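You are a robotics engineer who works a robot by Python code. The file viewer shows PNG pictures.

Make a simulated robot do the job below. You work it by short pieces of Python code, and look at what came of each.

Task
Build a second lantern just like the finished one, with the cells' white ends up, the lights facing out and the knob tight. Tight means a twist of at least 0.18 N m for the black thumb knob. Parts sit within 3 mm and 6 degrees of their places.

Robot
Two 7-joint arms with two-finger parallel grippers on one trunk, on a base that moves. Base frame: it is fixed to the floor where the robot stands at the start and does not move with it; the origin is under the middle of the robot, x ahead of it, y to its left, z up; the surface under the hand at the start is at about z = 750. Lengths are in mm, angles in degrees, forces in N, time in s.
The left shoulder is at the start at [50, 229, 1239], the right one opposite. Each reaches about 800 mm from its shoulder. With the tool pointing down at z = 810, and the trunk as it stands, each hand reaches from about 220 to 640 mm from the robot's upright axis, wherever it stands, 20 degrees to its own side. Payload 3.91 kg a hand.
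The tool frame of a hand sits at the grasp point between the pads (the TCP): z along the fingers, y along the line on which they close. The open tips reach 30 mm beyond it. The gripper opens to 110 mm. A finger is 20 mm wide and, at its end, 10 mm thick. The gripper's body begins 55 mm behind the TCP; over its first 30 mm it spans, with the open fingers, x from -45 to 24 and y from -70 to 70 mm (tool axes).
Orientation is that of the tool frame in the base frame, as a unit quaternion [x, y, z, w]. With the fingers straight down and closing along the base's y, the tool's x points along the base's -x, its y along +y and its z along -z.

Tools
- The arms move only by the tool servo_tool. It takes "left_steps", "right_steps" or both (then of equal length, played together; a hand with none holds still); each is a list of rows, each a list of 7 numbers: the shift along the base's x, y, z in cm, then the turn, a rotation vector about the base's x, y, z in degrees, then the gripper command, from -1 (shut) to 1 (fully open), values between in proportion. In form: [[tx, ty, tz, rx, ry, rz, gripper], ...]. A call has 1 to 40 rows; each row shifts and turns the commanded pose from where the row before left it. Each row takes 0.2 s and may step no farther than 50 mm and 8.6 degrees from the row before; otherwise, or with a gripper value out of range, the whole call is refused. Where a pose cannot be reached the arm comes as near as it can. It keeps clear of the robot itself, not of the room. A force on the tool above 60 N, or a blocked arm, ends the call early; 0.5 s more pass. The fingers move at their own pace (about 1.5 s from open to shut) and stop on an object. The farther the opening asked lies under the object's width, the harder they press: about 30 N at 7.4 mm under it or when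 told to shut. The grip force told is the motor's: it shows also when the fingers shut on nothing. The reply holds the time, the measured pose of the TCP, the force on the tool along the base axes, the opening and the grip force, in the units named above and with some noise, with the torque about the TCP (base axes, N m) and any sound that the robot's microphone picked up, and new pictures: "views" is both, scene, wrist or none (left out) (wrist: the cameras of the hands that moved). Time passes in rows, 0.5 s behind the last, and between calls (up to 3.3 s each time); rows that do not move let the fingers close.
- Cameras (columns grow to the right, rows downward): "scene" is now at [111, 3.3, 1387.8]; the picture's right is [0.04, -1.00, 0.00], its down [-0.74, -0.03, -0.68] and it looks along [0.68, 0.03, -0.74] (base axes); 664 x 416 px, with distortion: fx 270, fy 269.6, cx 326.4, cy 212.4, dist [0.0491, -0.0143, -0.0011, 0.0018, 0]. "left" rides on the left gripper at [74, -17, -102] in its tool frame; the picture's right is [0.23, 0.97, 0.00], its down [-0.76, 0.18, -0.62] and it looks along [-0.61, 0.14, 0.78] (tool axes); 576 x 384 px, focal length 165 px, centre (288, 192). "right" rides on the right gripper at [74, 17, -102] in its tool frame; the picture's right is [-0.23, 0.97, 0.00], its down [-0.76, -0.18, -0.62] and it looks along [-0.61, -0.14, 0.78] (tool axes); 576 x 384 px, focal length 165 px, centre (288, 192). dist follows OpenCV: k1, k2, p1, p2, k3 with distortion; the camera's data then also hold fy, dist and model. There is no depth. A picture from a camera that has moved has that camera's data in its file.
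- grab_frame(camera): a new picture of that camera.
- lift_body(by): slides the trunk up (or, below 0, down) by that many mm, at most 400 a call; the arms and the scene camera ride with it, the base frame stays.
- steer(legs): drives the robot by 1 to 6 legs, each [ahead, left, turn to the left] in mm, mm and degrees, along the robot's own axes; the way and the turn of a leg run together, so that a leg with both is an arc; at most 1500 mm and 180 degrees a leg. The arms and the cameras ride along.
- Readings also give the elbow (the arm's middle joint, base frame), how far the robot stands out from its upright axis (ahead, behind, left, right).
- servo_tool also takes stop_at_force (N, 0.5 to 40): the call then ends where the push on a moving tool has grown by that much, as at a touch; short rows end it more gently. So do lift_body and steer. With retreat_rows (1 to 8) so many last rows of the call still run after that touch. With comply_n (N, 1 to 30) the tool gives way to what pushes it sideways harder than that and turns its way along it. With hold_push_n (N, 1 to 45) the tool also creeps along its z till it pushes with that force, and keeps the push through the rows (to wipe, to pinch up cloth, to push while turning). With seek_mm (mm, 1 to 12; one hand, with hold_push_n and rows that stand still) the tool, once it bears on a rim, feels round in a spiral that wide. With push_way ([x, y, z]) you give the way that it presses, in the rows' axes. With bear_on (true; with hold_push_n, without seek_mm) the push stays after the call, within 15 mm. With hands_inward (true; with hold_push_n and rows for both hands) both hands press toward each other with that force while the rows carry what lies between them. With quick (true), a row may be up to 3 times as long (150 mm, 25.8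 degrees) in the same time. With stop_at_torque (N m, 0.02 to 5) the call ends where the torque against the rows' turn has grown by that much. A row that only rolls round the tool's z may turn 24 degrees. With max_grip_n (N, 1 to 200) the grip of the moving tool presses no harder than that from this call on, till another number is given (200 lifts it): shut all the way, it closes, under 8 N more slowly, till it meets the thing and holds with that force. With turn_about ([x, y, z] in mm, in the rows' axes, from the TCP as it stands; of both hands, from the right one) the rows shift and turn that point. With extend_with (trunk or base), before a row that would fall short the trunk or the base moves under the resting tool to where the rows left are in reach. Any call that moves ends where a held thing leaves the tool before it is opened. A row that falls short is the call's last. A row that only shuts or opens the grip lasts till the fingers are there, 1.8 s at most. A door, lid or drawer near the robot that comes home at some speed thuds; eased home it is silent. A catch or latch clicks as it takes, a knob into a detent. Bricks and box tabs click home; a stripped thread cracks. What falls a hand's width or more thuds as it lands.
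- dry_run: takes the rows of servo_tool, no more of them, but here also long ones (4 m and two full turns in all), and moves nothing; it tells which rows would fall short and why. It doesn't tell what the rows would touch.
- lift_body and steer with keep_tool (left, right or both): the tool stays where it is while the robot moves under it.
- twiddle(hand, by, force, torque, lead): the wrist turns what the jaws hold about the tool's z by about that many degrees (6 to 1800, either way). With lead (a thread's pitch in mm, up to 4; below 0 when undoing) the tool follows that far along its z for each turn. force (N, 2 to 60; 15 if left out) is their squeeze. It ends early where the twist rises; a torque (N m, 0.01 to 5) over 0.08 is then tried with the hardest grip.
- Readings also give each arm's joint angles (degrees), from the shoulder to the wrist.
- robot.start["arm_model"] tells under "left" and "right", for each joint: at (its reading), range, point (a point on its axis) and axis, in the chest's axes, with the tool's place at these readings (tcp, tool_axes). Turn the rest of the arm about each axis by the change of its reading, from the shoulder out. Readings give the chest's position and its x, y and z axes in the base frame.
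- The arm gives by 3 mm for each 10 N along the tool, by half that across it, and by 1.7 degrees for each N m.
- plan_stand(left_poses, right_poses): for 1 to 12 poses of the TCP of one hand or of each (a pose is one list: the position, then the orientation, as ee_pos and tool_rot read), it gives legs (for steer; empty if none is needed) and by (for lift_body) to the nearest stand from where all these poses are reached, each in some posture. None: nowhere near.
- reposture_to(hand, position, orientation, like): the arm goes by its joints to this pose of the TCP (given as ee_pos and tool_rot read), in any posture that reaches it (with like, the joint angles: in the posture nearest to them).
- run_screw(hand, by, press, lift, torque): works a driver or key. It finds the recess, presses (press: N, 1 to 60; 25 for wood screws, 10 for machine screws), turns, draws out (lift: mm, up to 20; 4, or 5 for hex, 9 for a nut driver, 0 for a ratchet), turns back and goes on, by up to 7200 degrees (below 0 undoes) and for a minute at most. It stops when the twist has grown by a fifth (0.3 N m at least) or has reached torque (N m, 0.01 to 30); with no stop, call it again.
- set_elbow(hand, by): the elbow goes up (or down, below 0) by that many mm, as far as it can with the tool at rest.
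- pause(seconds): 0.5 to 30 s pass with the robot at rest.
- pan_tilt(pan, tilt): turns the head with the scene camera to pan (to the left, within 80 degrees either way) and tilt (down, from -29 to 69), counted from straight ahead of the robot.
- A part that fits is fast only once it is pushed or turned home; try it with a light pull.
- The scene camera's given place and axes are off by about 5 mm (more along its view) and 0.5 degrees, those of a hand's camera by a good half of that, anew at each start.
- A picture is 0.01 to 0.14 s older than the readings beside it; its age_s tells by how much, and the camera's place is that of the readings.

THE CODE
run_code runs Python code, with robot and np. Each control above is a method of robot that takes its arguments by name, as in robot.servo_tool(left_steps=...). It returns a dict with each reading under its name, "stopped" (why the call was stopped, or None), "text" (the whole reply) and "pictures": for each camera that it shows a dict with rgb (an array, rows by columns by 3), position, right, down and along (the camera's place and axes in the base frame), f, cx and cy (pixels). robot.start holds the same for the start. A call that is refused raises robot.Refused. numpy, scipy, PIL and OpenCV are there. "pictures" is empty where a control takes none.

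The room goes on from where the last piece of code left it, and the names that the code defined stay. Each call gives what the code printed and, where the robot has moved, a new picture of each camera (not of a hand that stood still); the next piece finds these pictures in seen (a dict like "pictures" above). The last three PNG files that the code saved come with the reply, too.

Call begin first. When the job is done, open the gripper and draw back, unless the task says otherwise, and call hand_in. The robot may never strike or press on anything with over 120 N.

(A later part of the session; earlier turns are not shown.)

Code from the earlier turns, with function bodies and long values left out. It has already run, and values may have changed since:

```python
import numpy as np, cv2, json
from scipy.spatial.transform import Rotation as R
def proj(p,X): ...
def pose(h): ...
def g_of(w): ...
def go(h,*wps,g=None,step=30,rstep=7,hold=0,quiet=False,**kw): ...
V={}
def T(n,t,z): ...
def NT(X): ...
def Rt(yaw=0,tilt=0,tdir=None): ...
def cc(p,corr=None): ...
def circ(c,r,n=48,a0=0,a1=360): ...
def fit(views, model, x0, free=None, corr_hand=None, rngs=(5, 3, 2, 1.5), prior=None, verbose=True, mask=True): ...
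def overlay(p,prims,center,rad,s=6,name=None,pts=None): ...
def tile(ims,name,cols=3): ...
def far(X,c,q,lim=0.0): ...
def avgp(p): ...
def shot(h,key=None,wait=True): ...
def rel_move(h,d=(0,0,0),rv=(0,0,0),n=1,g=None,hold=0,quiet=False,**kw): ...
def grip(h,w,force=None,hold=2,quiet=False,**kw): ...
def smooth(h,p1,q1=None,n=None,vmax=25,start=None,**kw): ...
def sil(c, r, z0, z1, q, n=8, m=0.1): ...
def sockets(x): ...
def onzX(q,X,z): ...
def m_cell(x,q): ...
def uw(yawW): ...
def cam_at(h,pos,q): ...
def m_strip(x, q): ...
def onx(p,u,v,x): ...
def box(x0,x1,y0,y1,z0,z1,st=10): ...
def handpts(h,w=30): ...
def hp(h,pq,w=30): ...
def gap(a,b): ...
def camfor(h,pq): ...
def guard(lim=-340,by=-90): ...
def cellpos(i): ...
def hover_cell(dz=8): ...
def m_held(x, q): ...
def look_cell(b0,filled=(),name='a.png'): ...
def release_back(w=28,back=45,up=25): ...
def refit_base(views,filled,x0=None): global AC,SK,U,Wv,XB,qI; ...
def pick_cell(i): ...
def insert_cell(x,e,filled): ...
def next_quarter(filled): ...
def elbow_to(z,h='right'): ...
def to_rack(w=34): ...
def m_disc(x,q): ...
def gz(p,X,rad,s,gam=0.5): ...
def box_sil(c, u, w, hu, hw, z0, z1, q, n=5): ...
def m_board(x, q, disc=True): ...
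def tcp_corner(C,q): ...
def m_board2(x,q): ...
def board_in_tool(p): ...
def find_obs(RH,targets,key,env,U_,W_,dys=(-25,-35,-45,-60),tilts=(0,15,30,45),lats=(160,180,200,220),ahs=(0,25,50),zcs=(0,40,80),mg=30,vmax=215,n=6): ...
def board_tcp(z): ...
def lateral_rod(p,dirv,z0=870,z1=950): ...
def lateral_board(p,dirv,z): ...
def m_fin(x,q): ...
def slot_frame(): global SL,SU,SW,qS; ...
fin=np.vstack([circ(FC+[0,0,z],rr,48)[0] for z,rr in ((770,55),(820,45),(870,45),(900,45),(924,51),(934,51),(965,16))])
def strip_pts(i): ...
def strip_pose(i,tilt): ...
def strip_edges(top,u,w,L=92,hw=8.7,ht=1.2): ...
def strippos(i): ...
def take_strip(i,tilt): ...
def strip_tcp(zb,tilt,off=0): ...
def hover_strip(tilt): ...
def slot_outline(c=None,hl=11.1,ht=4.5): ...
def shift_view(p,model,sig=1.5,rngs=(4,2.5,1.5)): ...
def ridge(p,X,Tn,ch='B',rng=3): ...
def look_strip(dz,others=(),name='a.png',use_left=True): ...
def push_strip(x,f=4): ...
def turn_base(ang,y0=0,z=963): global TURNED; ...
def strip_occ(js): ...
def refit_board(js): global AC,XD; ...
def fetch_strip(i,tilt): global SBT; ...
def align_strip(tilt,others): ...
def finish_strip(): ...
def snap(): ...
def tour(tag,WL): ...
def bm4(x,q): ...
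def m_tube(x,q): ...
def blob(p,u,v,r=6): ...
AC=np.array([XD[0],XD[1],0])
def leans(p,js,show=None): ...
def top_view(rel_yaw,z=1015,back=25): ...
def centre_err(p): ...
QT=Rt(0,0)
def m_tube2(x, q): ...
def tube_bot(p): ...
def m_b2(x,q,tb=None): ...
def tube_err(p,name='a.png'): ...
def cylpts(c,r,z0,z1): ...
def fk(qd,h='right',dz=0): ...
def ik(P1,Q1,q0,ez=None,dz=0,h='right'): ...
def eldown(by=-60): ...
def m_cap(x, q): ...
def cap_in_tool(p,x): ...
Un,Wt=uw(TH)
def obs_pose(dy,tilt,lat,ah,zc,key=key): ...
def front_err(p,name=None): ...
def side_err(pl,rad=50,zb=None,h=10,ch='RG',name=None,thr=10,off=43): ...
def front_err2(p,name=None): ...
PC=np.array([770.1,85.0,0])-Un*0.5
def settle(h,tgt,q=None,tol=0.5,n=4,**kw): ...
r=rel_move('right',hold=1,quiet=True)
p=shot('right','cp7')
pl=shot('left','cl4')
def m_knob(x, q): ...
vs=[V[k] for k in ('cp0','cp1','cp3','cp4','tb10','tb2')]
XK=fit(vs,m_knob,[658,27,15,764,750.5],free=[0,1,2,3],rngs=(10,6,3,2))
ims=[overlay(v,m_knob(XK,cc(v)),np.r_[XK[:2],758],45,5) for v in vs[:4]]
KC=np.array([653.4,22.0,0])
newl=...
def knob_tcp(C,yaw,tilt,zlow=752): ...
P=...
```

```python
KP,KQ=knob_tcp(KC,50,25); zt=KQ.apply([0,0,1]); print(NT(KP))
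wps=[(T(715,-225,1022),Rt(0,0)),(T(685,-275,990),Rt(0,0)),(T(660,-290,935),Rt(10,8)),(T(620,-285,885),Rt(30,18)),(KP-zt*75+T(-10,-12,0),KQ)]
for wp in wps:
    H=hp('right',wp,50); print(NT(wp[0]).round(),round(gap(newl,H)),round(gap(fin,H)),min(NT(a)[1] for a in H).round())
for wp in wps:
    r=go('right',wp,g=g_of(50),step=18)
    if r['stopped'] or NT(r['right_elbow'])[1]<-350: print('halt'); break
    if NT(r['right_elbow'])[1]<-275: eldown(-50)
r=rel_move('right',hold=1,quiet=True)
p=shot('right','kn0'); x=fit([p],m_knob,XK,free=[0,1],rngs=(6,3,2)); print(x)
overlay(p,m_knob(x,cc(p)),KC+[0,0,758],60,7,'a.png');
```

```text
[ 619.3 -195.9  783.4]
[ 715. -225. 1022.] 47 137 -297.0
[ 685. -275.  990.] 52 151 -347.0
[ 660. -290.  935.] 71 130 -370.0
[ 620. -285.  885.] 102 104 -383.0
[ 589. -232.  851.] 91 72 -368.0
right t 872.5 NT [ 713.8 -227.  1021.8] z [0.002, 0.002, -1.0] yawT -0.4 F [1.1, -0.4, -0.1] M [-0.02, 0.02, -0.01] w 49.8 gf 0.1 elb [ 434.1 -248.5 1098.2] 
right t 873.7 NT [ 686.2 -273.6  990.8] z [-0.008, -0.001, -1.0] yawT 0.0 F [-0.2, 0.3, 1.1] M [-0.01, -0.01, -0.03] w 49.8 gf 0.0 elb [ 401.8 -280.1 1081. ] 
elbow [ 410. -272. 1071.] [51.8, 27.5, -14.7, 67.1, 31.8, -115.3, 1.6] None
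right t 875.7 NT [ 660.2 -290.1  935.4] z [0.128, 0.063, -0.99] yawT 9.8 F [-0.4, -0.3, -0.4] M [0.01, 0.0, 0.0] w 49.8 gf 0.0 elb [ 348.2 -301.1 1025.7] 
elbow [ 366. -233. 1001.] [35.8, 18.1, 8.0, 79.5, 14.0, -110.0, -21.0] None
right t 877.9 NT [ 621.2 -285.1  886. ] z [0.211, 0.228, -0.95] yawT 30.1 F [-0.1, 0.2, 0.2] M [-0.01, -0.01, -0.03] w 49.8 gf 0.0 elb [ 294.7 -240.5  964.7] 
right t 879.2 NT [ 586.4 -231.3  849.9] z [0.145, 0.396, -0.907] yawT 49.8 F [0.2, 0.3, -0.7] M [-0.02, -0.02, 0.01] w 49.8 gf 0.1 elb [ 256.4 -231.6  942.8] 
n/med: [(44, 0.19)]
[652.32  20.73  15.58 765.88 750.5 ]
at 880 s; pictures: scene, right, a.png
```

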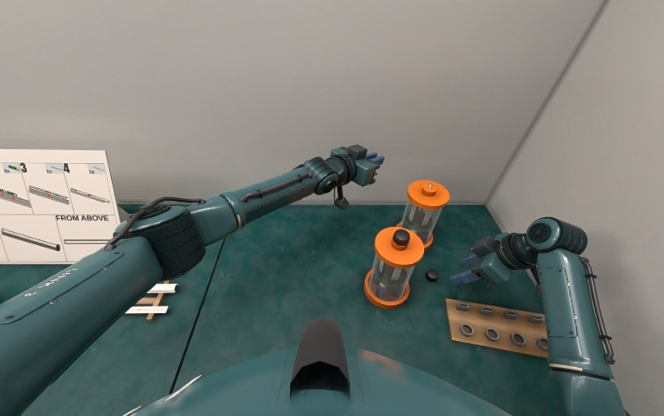

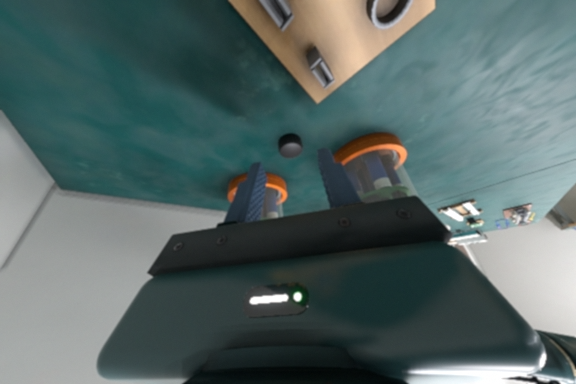

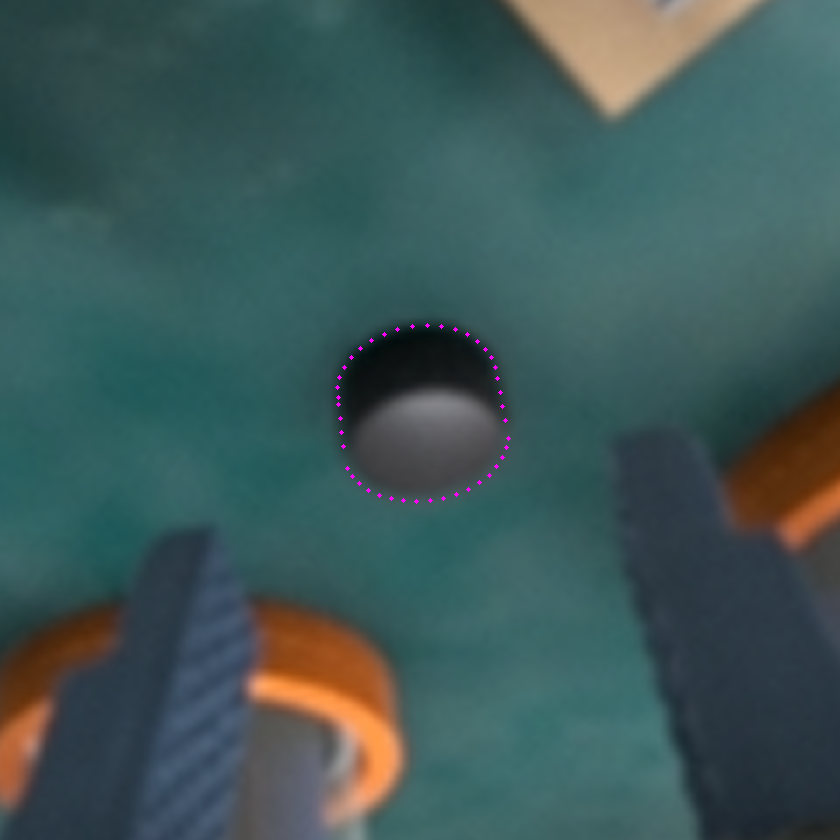

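```python
KC=np.array([652.8,21.4,0]); KP,KQ=knob_tcp(KC,50,25,zlow=753)
r=smooth('right',KP-zt*22,KQ,vmax=14); r=rel_move('right',hold=1,quiet=True)
p=shot('right','kn1'); x=fit([p],m_knob,np.r_[KC[:2],XK[2:]],free=[0,1],rngs=(6,3,2)); print(x)
KC=np.r_[x[:2],0]; KP,KQ=knob_tcp(KC,50,25,zlow=753)
r=rel_move('right',KP-pose('right')[0],n=7,hold=1,stop_at_force=3)
p=shot('right','kn2'); x=fit([p],m_knob,np.r_[KC[:2],XK[2:]],free=[0,1],rngs=(6,3,2)); print(x, p['tp']-knob_tcp(np.r_[x[:2],0],50,25,zlow=753)[0])
overlay(p,m_knob(x,cc(p)),KC+[0,0,758],60,7,'a.png');
```

```text
right t 881.9 NT [ 615.9 -205.9  805.6] z [0.155, 0.394, -0.906] yawT 49.9 F [-0.4, 0.7, 0.1] M [0.02, -0.01, 0.02] w 49.8 gf 0.1 elb [ 272.3 -214.9  943.8] 
n/med: [(35, 0.18)]
[653.47  22.22  15.58 765.88 750.5 ]
right t 884.9 NT [ 618.6 -197.5  784.1] z [0.155, 0.394, -0.906] yawT 49.9 F [-0.7, 0.1, -0.3] M [-0.01, -0.05, -0.01] w 49.8 gf 0.0 elb [ 267.4 -207.2  940.7] 
n/med: [(27, 0.25)]
[653.21  22.5   15.58 765.88 750.5 ] [ 0.25 -1.7  -0.32]
at 885 s; pictures: scene, right, a.png
```

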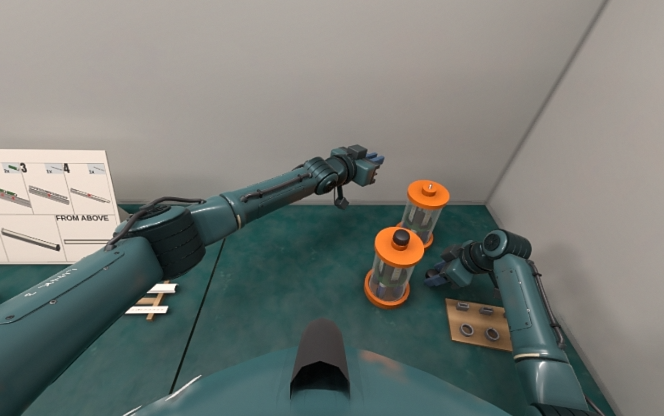

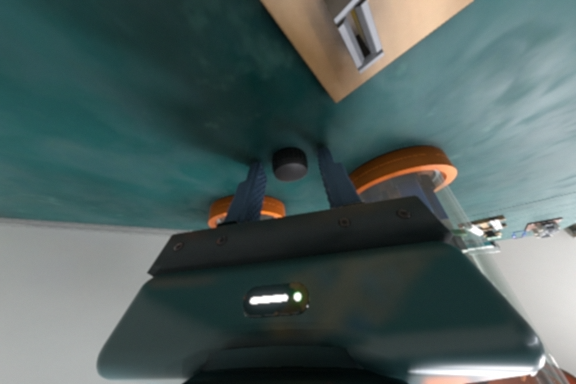

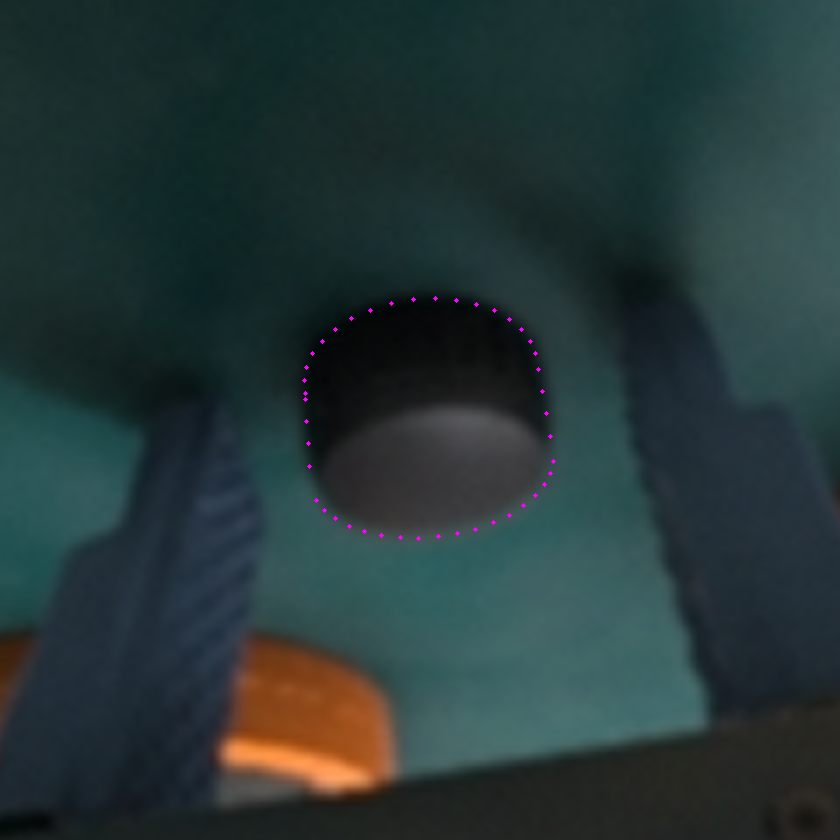

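```python
r=grip('right',37,hold=2,quiet=True)
r=grip('right',0,force=15,hold=5)
P0,Q0=pose('right'); G=np.r_[x[:2],760]; off=Q0.inv().apply(G-P0)
r=smooth('right',P0+[0,0,25],Q0,vmax=10)
p=shot('right','kn3')
K2=T(655,-282,0); Q2=Rt(5,25)
def at(G,q): return (np.array(G)-q.apply(off),q)
wps=[at(T(630,-230,790),Rt(30,25)),at(K2+[0,0,785],Q2)]
for wp in wps:
    H=hp('right',wp,30); print(NT(wp[0]).round(),round(gap(newl,H)),round(gap(fin,H)),min(NT(a)[1] for a in H).round())
for wp in wps:
    r=go('right',wp,step=14,rstep=5)
    if r['stopped'] or NT(r['right_elbow'])[1]<-350: print('halt'); break
p=shot('right','kn4')
tile([overlay(V[k],[],V[k]['tp']+zt*22,45,6) if k=='kn3' else overlay(V[k],[],K2+[0,0,785],45,6) for k in ('kn3','kn4')],'a.png',2)
```

```text
right t 888.4 NT [ 618.7 -197.5  784.2] z [0.155, 0.394, -0.906] yawT 49.9 F [-0.2, -0.8, 1.2] M [0.0, -0.02, 0.0] w 30.9 gf 13.6 elb [ 271.6 -207.2  937.5] 
right t 889.5 NT [ 617.8 -195.6  809.4] z [0.155, 0.394, -0.906] yawT 49.9 F [0.4, -1.1, 0.5] M [-0.02, 0.01, -0.01] w 30.9 gf 14.8 elb [ 272.1 -205.3  938.4] 
[ 619. -237.  814.] 80 63 -346.0
[ 642. -284.  809.] 68 106 -363.0
right t 891.3 NT [ 619.7 -236.3  814.2] z [0.282, 0.31, -0.908] yawT 30.0 F [0.2, 0.2, -0.7] M [-0.01, 0.0, -0.03] w 30.9 gf 13.8 elb [ 263.3 -202.   936.4] 
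right t 893.0 NT [ 641.7 -285.2  810.3] z [0.388, 0.175, -0.905] yawT 5.1 F [0.0, -0.6, 0.7] M [-0.02, 0.01, 0.02] w 30.9 gf 13.9 elb [ 281.  -188.5  940.9]
at 893 s; pictures: scene, right, a.png
```

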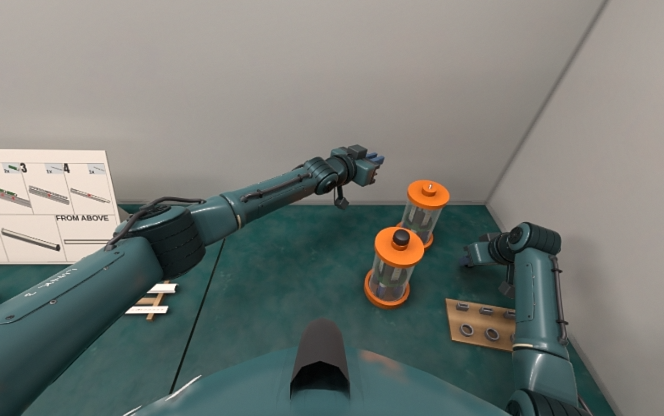

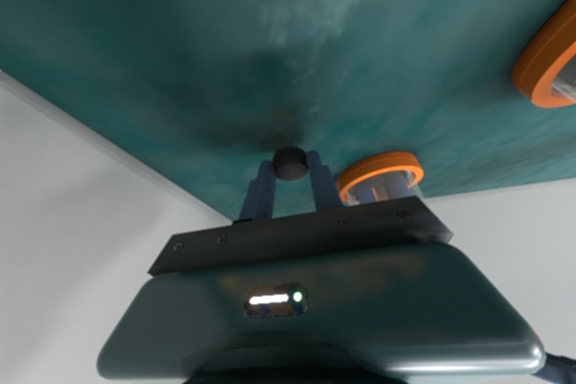

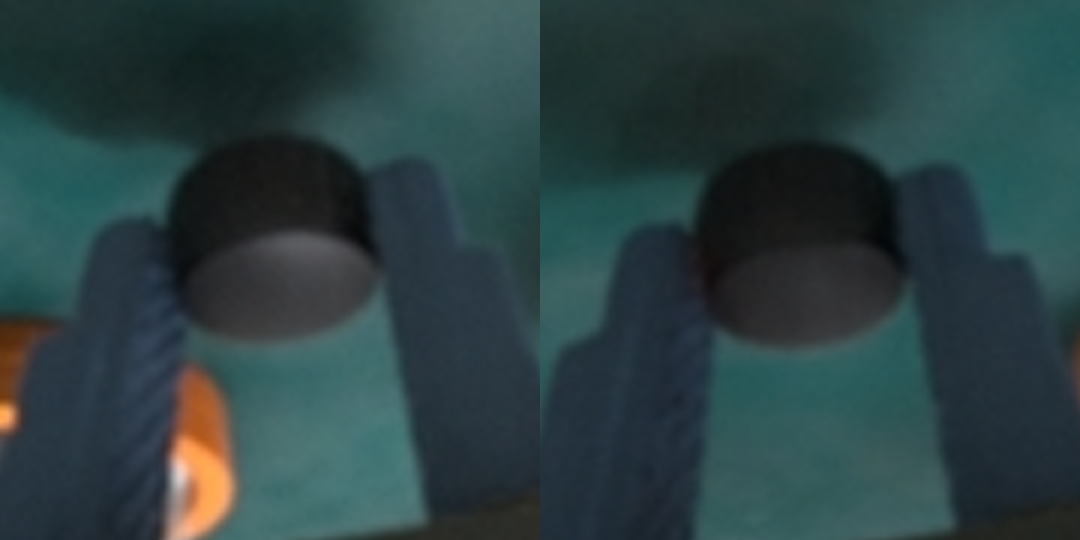

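```python
r=rel_move('right',[0,0,-29],n=12,stop_at_force=3)
r=grip('right',48,hold=3)
P,Q=pose('right'); K2=(P+Q.apply(off))*[1,1,0]; print(K2,NT(K2))
r=smooth('right',P+[0,0,35],Q,vmax=12)
r=go('right',(K2+[0,0,822],QT),step=12,rstep=5,hold=2)
p=shot('right','kn5'); x=fit([p],m_knob,np.r_[K2[:2],XK[2:]],free=[0,1,2,3],rngs=(6,3,2)); print(x,p['tp'])
print(gap(newl,hp('right',(K2+[0,0,782],QT),46)),r['right_joint angles'])
overlay(p,m_knob(x,cc(p)),K2+[0,0,758],45,9,'a.png');
```

```text
right t 896.4 NT [ 642.3 -285.6  783.9] z [0.388, 0.175, -0.905] yawT 5.1 F [-0.3, 1.5, 0.3] M [-0.04, -0.06, -0.01] w 30.9 gf 14.0 elb [ 281.1 -186.5  941.9] STOP stopped in row 12 (right hand): the force on the tool changed by as much as was asked; the commanded pose now lies on the row's line, as far along as the tool got
right t 897.8 NT [ 642.2 -285.5  783.9] z [0.388, 0.175, -0.905] yawT 5.1 F [-0.4, -0.7, -0.5] M [0.01, 0.0, 0.03] w 47.8 gf 0.1 elb [ 281.1 -186.5  941.9] 
[711.09 -59.62   0.  ] [ 654.9 -283.3    0. ]
right t 899.2 NT [ 641.6 -285.   821. ] z [0.388, 0.175, -0.905] yawT 5.1 F [-0.8, 0.3, 0.2] M [0.0, 0.0, -0.01] w 47.8 gf 0.2 elb [ 285.6 -192.   943.3] 
right t 900.9 NT [ 655.7 -282.3  821.2] z [-0.0, 0.002, -1.0] yawT -0.2 F [1.1, -0.6, 0.2] M [0.01, 0.03, 0.0] w 47.8 gf 0.1 elb [ 366.5 -200.8  990.4] 
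n/med: [(34, 0.16)]
[711.37 -59.73  17.27 758.49 750.5 ] [711.5 -58.4 821.2]
24.519309084151306 [34.7, 12.0, 11.1, 61.7, 3.5, -98.0, -15.4]
at 901 s; pictures: scene, right, a.png
```

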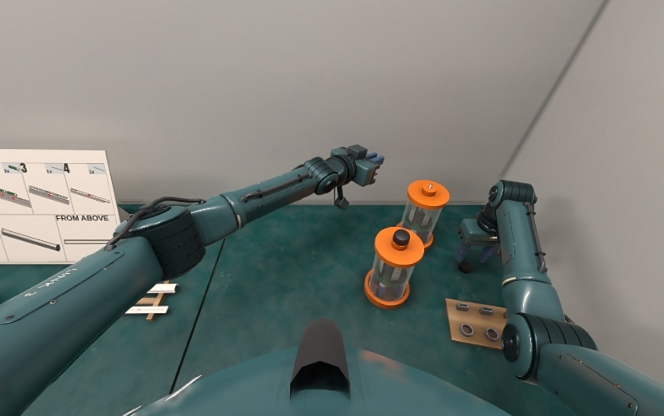

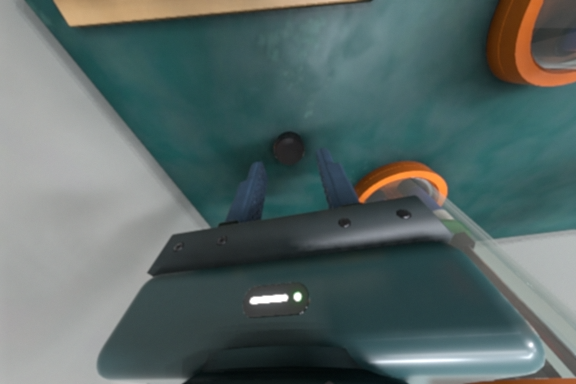

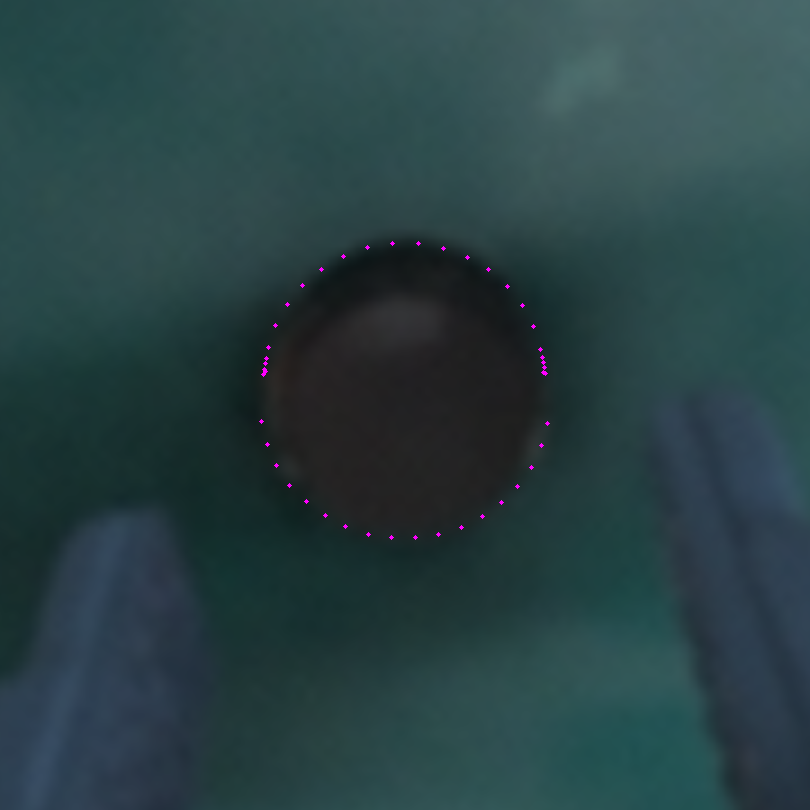

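```python
XK2=np.array([711.2,-59.7,16.0,765.5,750.5])
x=fit([p],m_knob,XK2,free=[0,1],rngs=(3,2)); print(x)
K2=np.array([711.2,-59.7,0])
r=rel_move('right',K2+[0,0,784.5]-pose('right')[0],n=10,hold=1,g=g_of(44),stop_at_force=3)
p=shot('right','kn6'); x=fit([p],m_knob,XK2,free=[0,1],rngs=(3,2)); print(x,p['tp'])
q=dict(p); q['rgb']=np.clip(p['rgb']*2.5,0,255).astype(np.uint8)
overlay(q,m_knob(x,cc(p)),K2+[0,0,758],45,9,'a.png');
```

```text
n/med: [(33, 0.26)]
[708.96 -60.01  16.   765.5  750.5 ]
right t 903.8 NT [ 654.8 -283.8  783.6] z [-0.003, 0.004, -1.0] yawT 0.0 F [-0.1, 0.0, -0.1] M [0.01, -0.03, 0.0] w 43.9 gf 0.0 elb [ 366.5 -200.8  990.4] 
n/med: [(9, 0.3)]
[709.21 -60.76  16.   765.5  750.5 ] [711.2 -60.1 784. ]
at 904 s; pictures: scene, right, a.png
```

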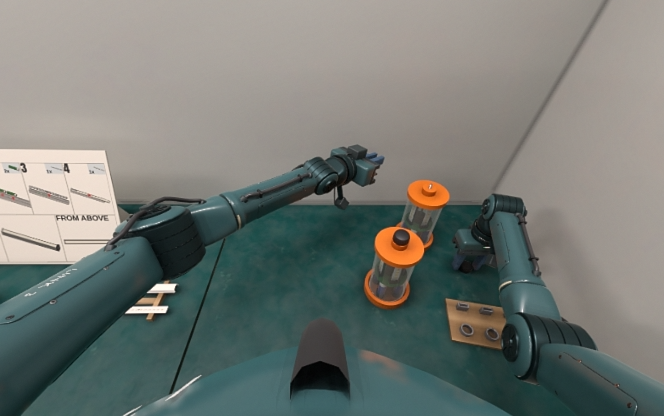

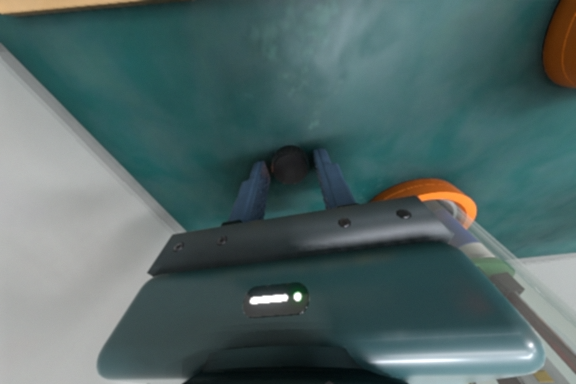

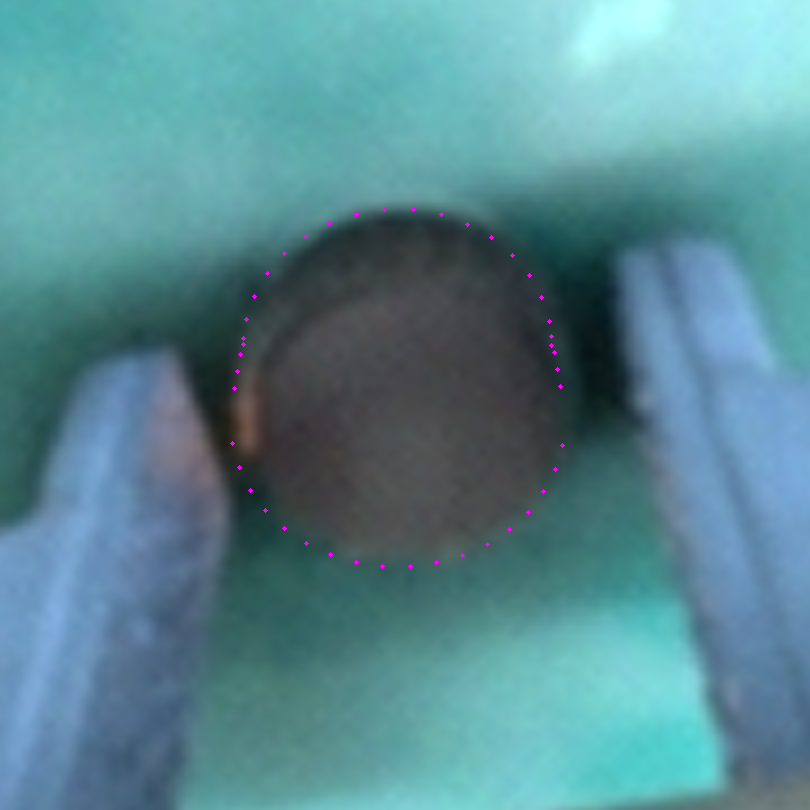

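```python
settle('right',np.array([709.3,-60.6,784.3]),QT,tol=0.7,n=4)
r=grip('right',37,hold=2,quiet=True)
r=grip('right',0,force=20,hold=5)
PK,_=pose('right')
r=smooth('right',PK+[0,0,40]+T(-3,-10,0),QT,vmax=12); r=rel_move('right',hold=1,quiet=True)
p=shot('right','kn7'); dz=p['tp'][2]-PK[2]
x=fit([p],m_knob,np.r_[p['tp'][:2],16,765.5+dz,750.3+dz],free=[0,1,3],rngs=(3,2)); print(x,p['tp'],x[:2]-p['tp'][:2],x[3]-x[4])
q=dict(p); q['rgb']=np.clip(p['rgb']*2.,0,255).astype(np.uint8)
overlay(q,m_knob(x,cc(p)),p['tp']+[0,0,-26],45,9,'a.png');
```

```text
settled 3 [0.4 0.1 0.7]
right t 909.6 NT [ 653.  -283.6  784.1] z [-0.008, 0.001, -1.0] yawT -0.1 F [-0.8, 1.0, 0.3] M [0.02, 0.0, -0.03] w 30.3 gf 17.3 elb [ 365.4 -202.2  986.9] 
right t 911.3 NT [ 651.5 -293.6  825. ] z [0.002, 0.002, -1.0] yawT 0.0 F [0.0, 0.0, -0.3] M [0.01, 0.03, 0.01] w 30.3 gf 17.4 elb [ 363.6 -207.7  991.4] 
n/med: [(29, 0.21)]
[710.78 -69.93  16.   804.35 790.8 ] [710.8 -70.4 824.6] [-0.02  0.47] 13.551560375009785
at 912 s; pictures: scene, right, a.png
```

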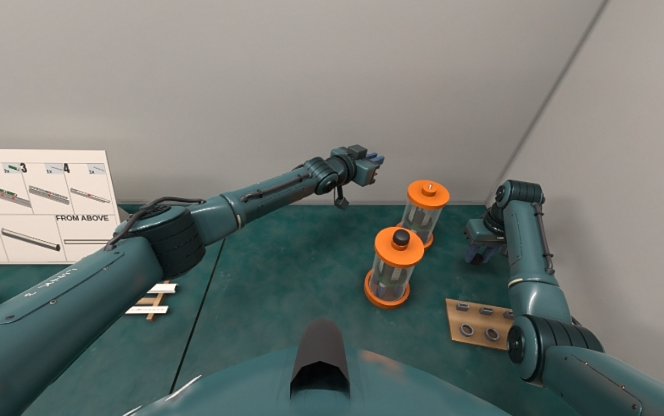

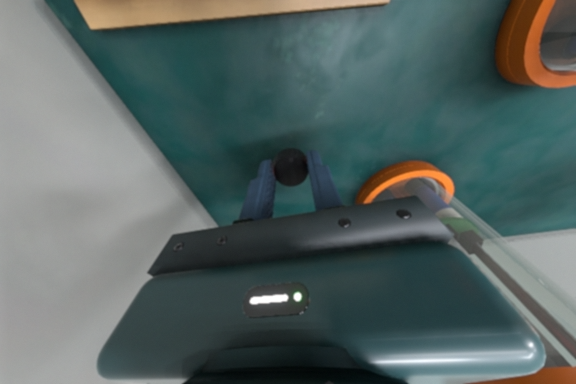

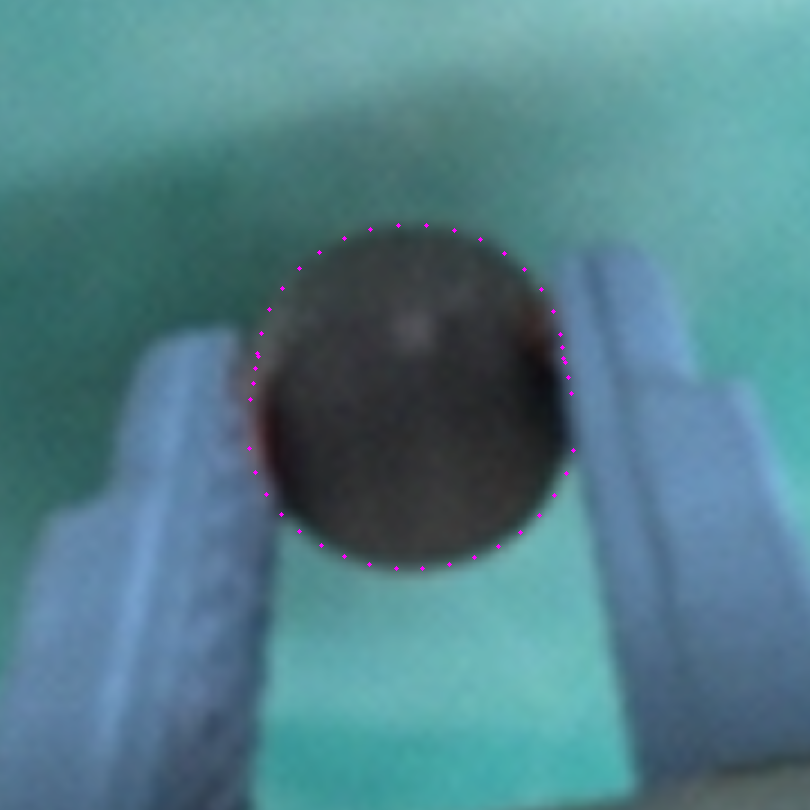

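```python
for wp in [T(660,-310,900),T(675,-295,955),T(690,-265,1005),T(715,-225,1020),PC+[0,0,1018]]:
    r=go('right',(wp,QT),step=18)
    if r['stopped'] or NT(r['right_elbow'])[1]<-350: print('halt'); break
r=rel_move('right',hold=1,quiet=True)
pl=shot('left','kl0'); p=shot('right','kn8')
q=dict(pl); q['rgb']=np.clip(255*(pl['rgb']/255.)**0.6,0,255).astype(np.uint8)
overlay(q,[],AC+[0,0,972],45,10,'a.png'); overlay(p,[],AC+[0,0,962],45,9,'b.png');
```

```text
right t 913.7 NT [ 659.7 -311.1  901.2] z [-0.0, 0.002, -1.0] yawT -0.1 F [-0.3, -0.8, 0.2] M [0.01, 0.01, -0.02] w 30.3 gf 17.4 elb [ 382.2 -223.6 1010.9] 
right t 914.8 NT [ 674.  -294.   954.5] z [-0.0, 0.002, -1.0] yawT -0.1 F [0.3, 0.5, -0.6] M [0.01, 0.01, -0.01] w 30.3 gf 17.3 elb [ 406.4 -221.7 1035. ] 
right t 916.1 NT [ 689.5 -266.1 1005.1] z [0.003, -0.004, -1.0] yawT -0.1 F [-0.2, 0.3, 0.4] M [-0.02, 0.03, -0.01] w 30.3 gf 17.1 elb [ 410.5 -280.6 1077.7] 
right t 917.1 NT [ 715.2 -224.2 1020. ] z [0.003, -0.006, -1.0] yawT -0.1 F [-0.3, 0.2, 0.4] M [0.01, 0.0, 0.0] w 30.3 gf 17.2 elb [ 437.2 -244.5 1097.5] 
right t 918.5 NT [ 755.8 -164.1 1018.1] z [-0.0, 0.002, -1.0] yawT 0.2 F [0.5, -0.3, -1.2] M [-0.01, -0.03, -0.04] w 30.3 gf 17.0 elb [ 467.2 -196.4 1130.5]
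at 920 s; pictures: scene, right, a.png, b.png
```

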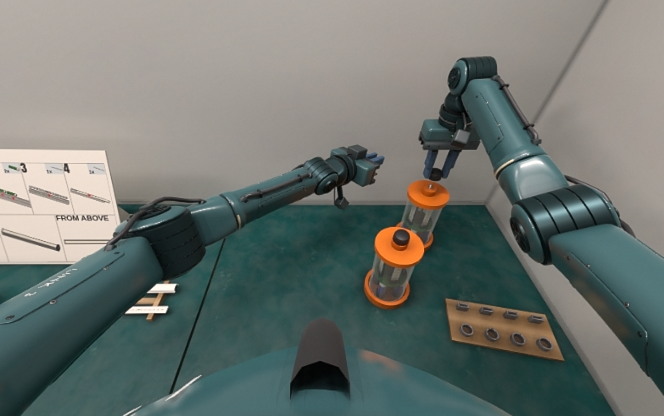

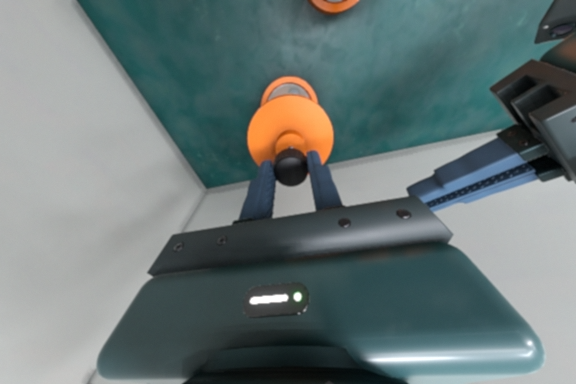

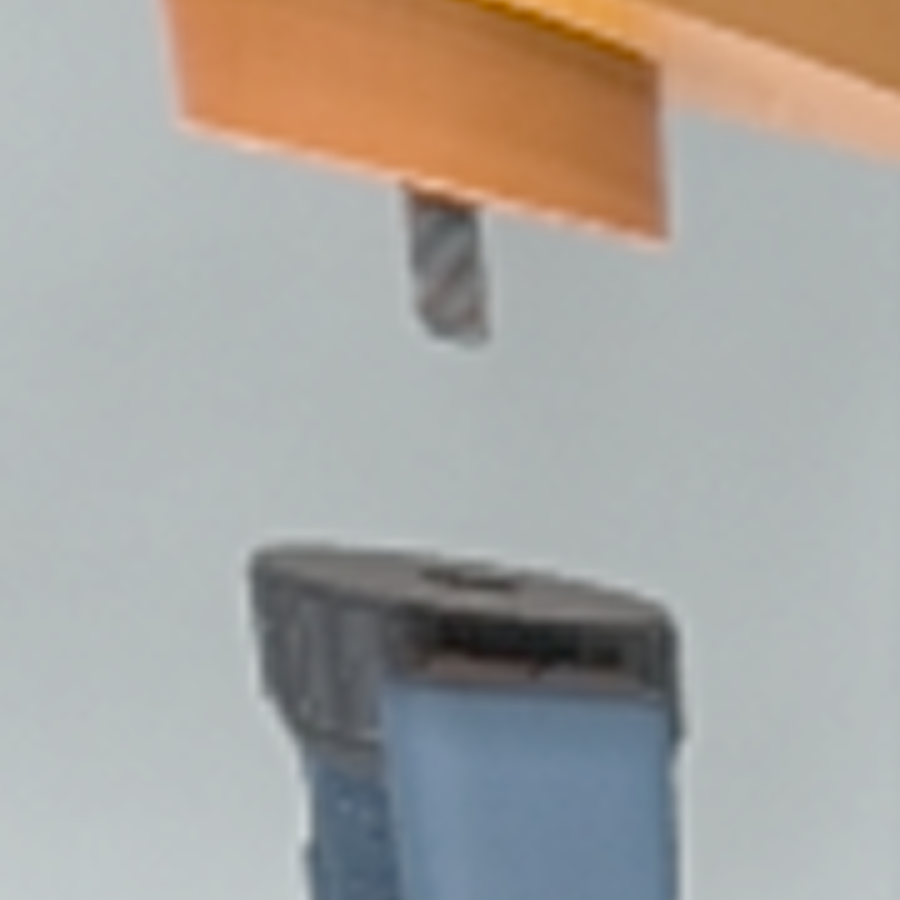

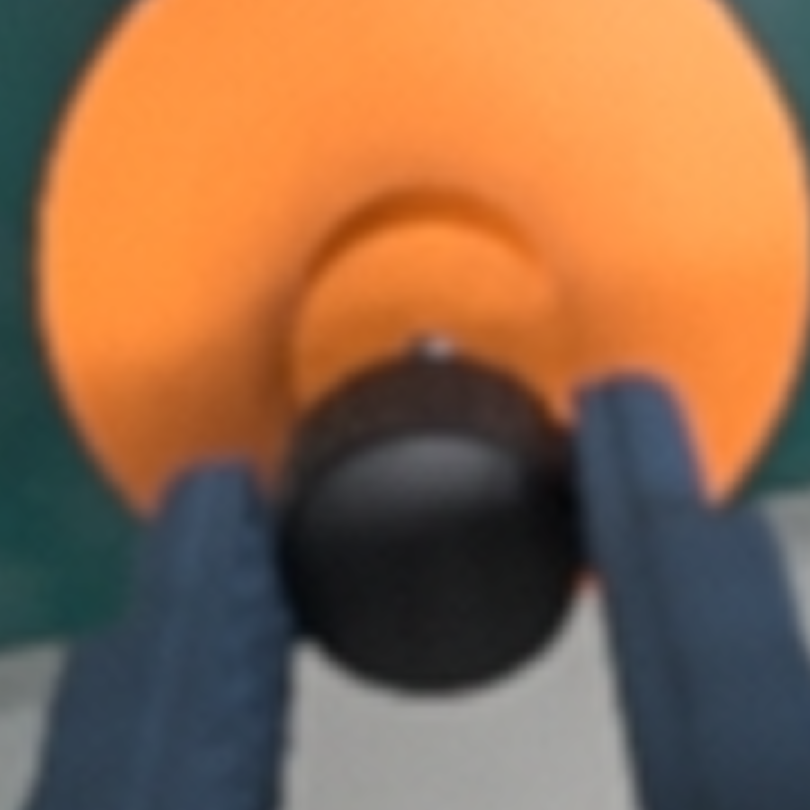

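```python
def kside(pl,name=None,off=34):
    q=cc(pl); v=(AC-q['position'])*[1,1,0]; v/=np.linalg.norm(v); l=np.array([-v[1],v[0],0])
    P,Q=pose('right'); zb=P[2]-off; c0=P*[1,1,0]
    def mb(x,q):
        c=AC+l*x[0]; out=[(X,Tn,'RB',0,15) for X,Tn in sil(c,x[1],938,947,q,10)]
        cz=c+[0,0,x[2]]; X,Tn=circ(cz,x[1],48); out.append((X,Tn,'RB',0,15,far(X,cz,q,0.3)))
        return out
    b=fit([pl],mb,[0.6,17,949],rngs=(3,2,1.5),mask=False,verbose=False)
    mr=lambda x,q:[(X,Tn,'Y',0,6) for X,Tn in sil(AC+l*x[0],x[1],950.5,min(959,zb-1),q,12)]
    a=fit([pl],mr,[0.6,2.9],rngs=(2,1.5),mask=False,verbose=False) if zb>955 else np.array([b[0],2.9])
    def mk(x,q):
        c=c0+l*x[0]; Rr=R.from_rotvec(v*np.radians(x[3])); cz=c+[0,0,zb+x[1]]
        out=[(Rr.apply(X-cz)+cz,Tn,'Y',0,10) for X,Tn in sil(c,x[2],zb+x[1]+1,zb+x[1]+8,q,8)]
        X,Tn=circ(cz,x[2]-0.7,48); out.append((Rr.apply(X-cz)+cz,Tn,'Y',0,10,far(X,cz,q,0.3)))
        return out
    k=fit([pl],mk,[0.,0.,15.6,0],rngs=(4,2.5,1.5),mask=False,verbose=False)
    er=(AC+l*a[0]-(c0+l*k[0]))@l; eb=(AC+l*b[0]-(c0+l*k[0]))@l
    print('boss',b.round(2),'rod',a.round(2),'knob',k.round(2),'zb',round(zb+k[1],2),'err rod',round(er,2),'err boss',round(eb,2))
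    if name:
        qq=dict(pl); qq['rgb']=np.clip(255*(pl['rgb']/255.)**0.6,0,255).astype(np.uint8)
        overlay(qq,mb(b,q)+mr(a,q)+mk(k,q),AC+[0,0,962],45,10,name)
    return er,l
def kfront(p,name=None,off=34):
    q=cc(p); P=p['tp']; zb=P[2]-off
    def mk(x,q): return [(m[0],m[1],'Y',-1,15)+m[5:] for m in m_knob(x,q)[:2]]
    k=fit([p],mk,[P[0],P[1],15.8,zb+14.5,zb+0.3],free=[0,1],rngs=(3,2,1.5),verbose=False)
    def mc(x,q):
        out=m_cap(np.r_[x[:2],934,50.8,948.3,17.2,3.3,922.3],q)[:3]; res=[]
        for m in out:
            uv=proj(q,m[0]); v_=(uv[:,1]<148)&(m[5] if len(m)>5 else True); res.append(m[:5]+(v_,))
        return res
    c=fit([p],mc,AC[:2],rngs=(3,2,1.5),verbose=False)
    e=np.r_[c-k[:2],0]; print('knob-tcp',(k[:2]-P[:2]).round(2),'cap',c.round(2),'err NT',(e@Un).round(2),(e@Wt).round(2),'cap-tcp NT',(np.r_[c-P[:2],0]@Un).round(2),(np.r_[c-P[:2],0]@Wt).round(2))
    if name: overlay(p,mk(k,q)+mc(c,q),AC+[0,0,945],55,8,name)
    return e
kside(pl,'a.png'); kfront(p,'b.png');
```

```text
boss [  1.16  16.67 950.1 ] rod [1.11 2.58] knob [ 0.22 -1.02 16.12  0.51] zb 983.38 err rod 0.53 err boss 0.58
knob-tcp [-0.73  0.03] cap [770.16  86.92] err NT 1.73 0.14 cap-tcp NT 1.04 0.41
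at 920 s; pictures: a.png, b.png
```

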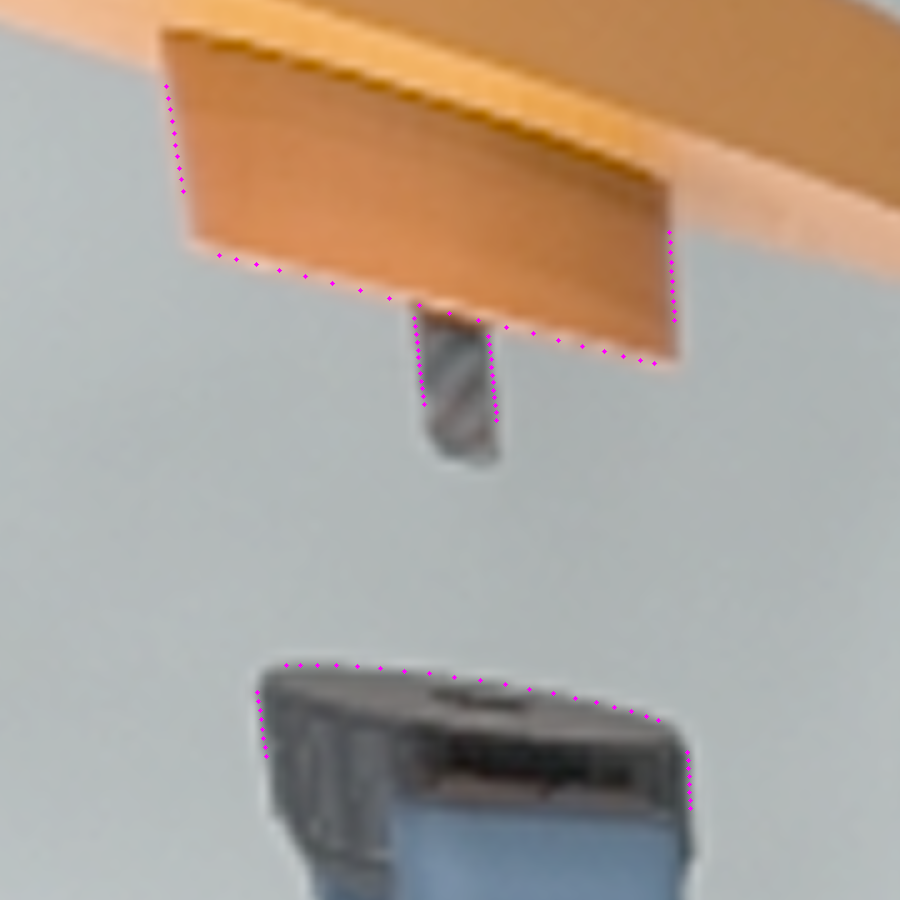

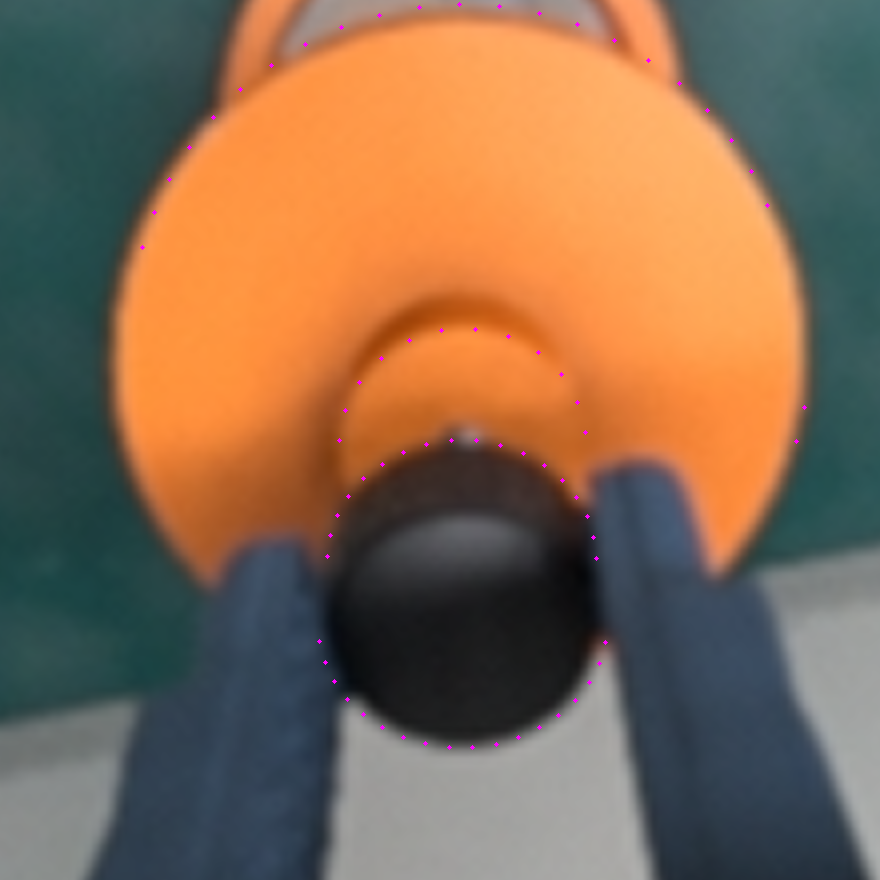

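```python
def kfront(p,name=None,off=34):
    q=cc(p); P=p['tp']; zb=P[2]-off
    def mk(x,q): return [(m[0],m[1],'Y',-1,15)+m[5:] for m in m_knob(x,q)[:2]]
    k=fit([p],mk,[P[0],P[1],15.8,zb+14.5,zb+0.3],free=[0,1,2],rngs=(3,2,1.5),verbose=False)
    def mc(x,q):
        X,Tn=circ([x[0],x[1],934],x[2],90); uv=proj(q,X)
        return [(X,Tn,'R',1,20,(abs(uv[:,0]-290)>32)&(uv[:,1]<165)&(uv[:,1]>112))]
    c=fit([p],mc,np.r_[AC[:2],50.3],rngs=(3,2,1.5),verbose=False,mask=False)
    e=np.r_[c[:2]-k[:2],0]; print('knob-tcp',(k[:2]-P[:2]).round(2),'cap',c.round(2),NT(np.r_[c[:2],0]).round(2),'err NT',(e@Un).round(2),(e@Wt).round(2),'tcp',NT(P).round(2))
    if name: overlay(p,mk(k,q)+mc(c,q),AC+[0,0,945],55,8,name)
    return e
kfront(p)
tg=T(757.0,-165.0,1000)
r=rel_move('right',tg-pose('right')[0],n=5,hold=1,stop_at_force=2.5)
settle('right',tg,QT,tol=0.7,n=3)
pl=shot('left','kl1'); p=shot('right','kn9'); kside(pl,'a.png'); kfront(p,'b.png');
```

```text
knob-tcp [-0.88  0.22] cap [769.97  86.5   50.6 ] [ 757.3 -163.6    0. ] err NT 1.5 -0.41 tcp [ 756.6 -163.7 1018.4]
right t 921.3 NT [ 757.5 -165.9  999.9] z [-0.0, 0.002, -1.0] yawT 0.0 F [-0.4, 0.5, 0.0] M [0.01, -0.01, 0.0] w 30.3 gf 17.4 elb [ 468.  -194.8 1123.9] 
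settled 1 [ 0.31 -0.37  0.  ]
boss [  1.09  16.71 949.93] rod [0.95 2.57] knob [ 1.49 -1.17 16.28  0.68] zb 964.83 err rod -1.19 err boss -1.06
knob-tcp [0.24 0.88] cap [770.93  85.    50.79] [ 757.8 -165.3    0. ] err NT 0.02 -0.83 tcp [ 757.2 -165.3 1000. ]
at 923 s; pictures: scene, right, a.png, b.png
```

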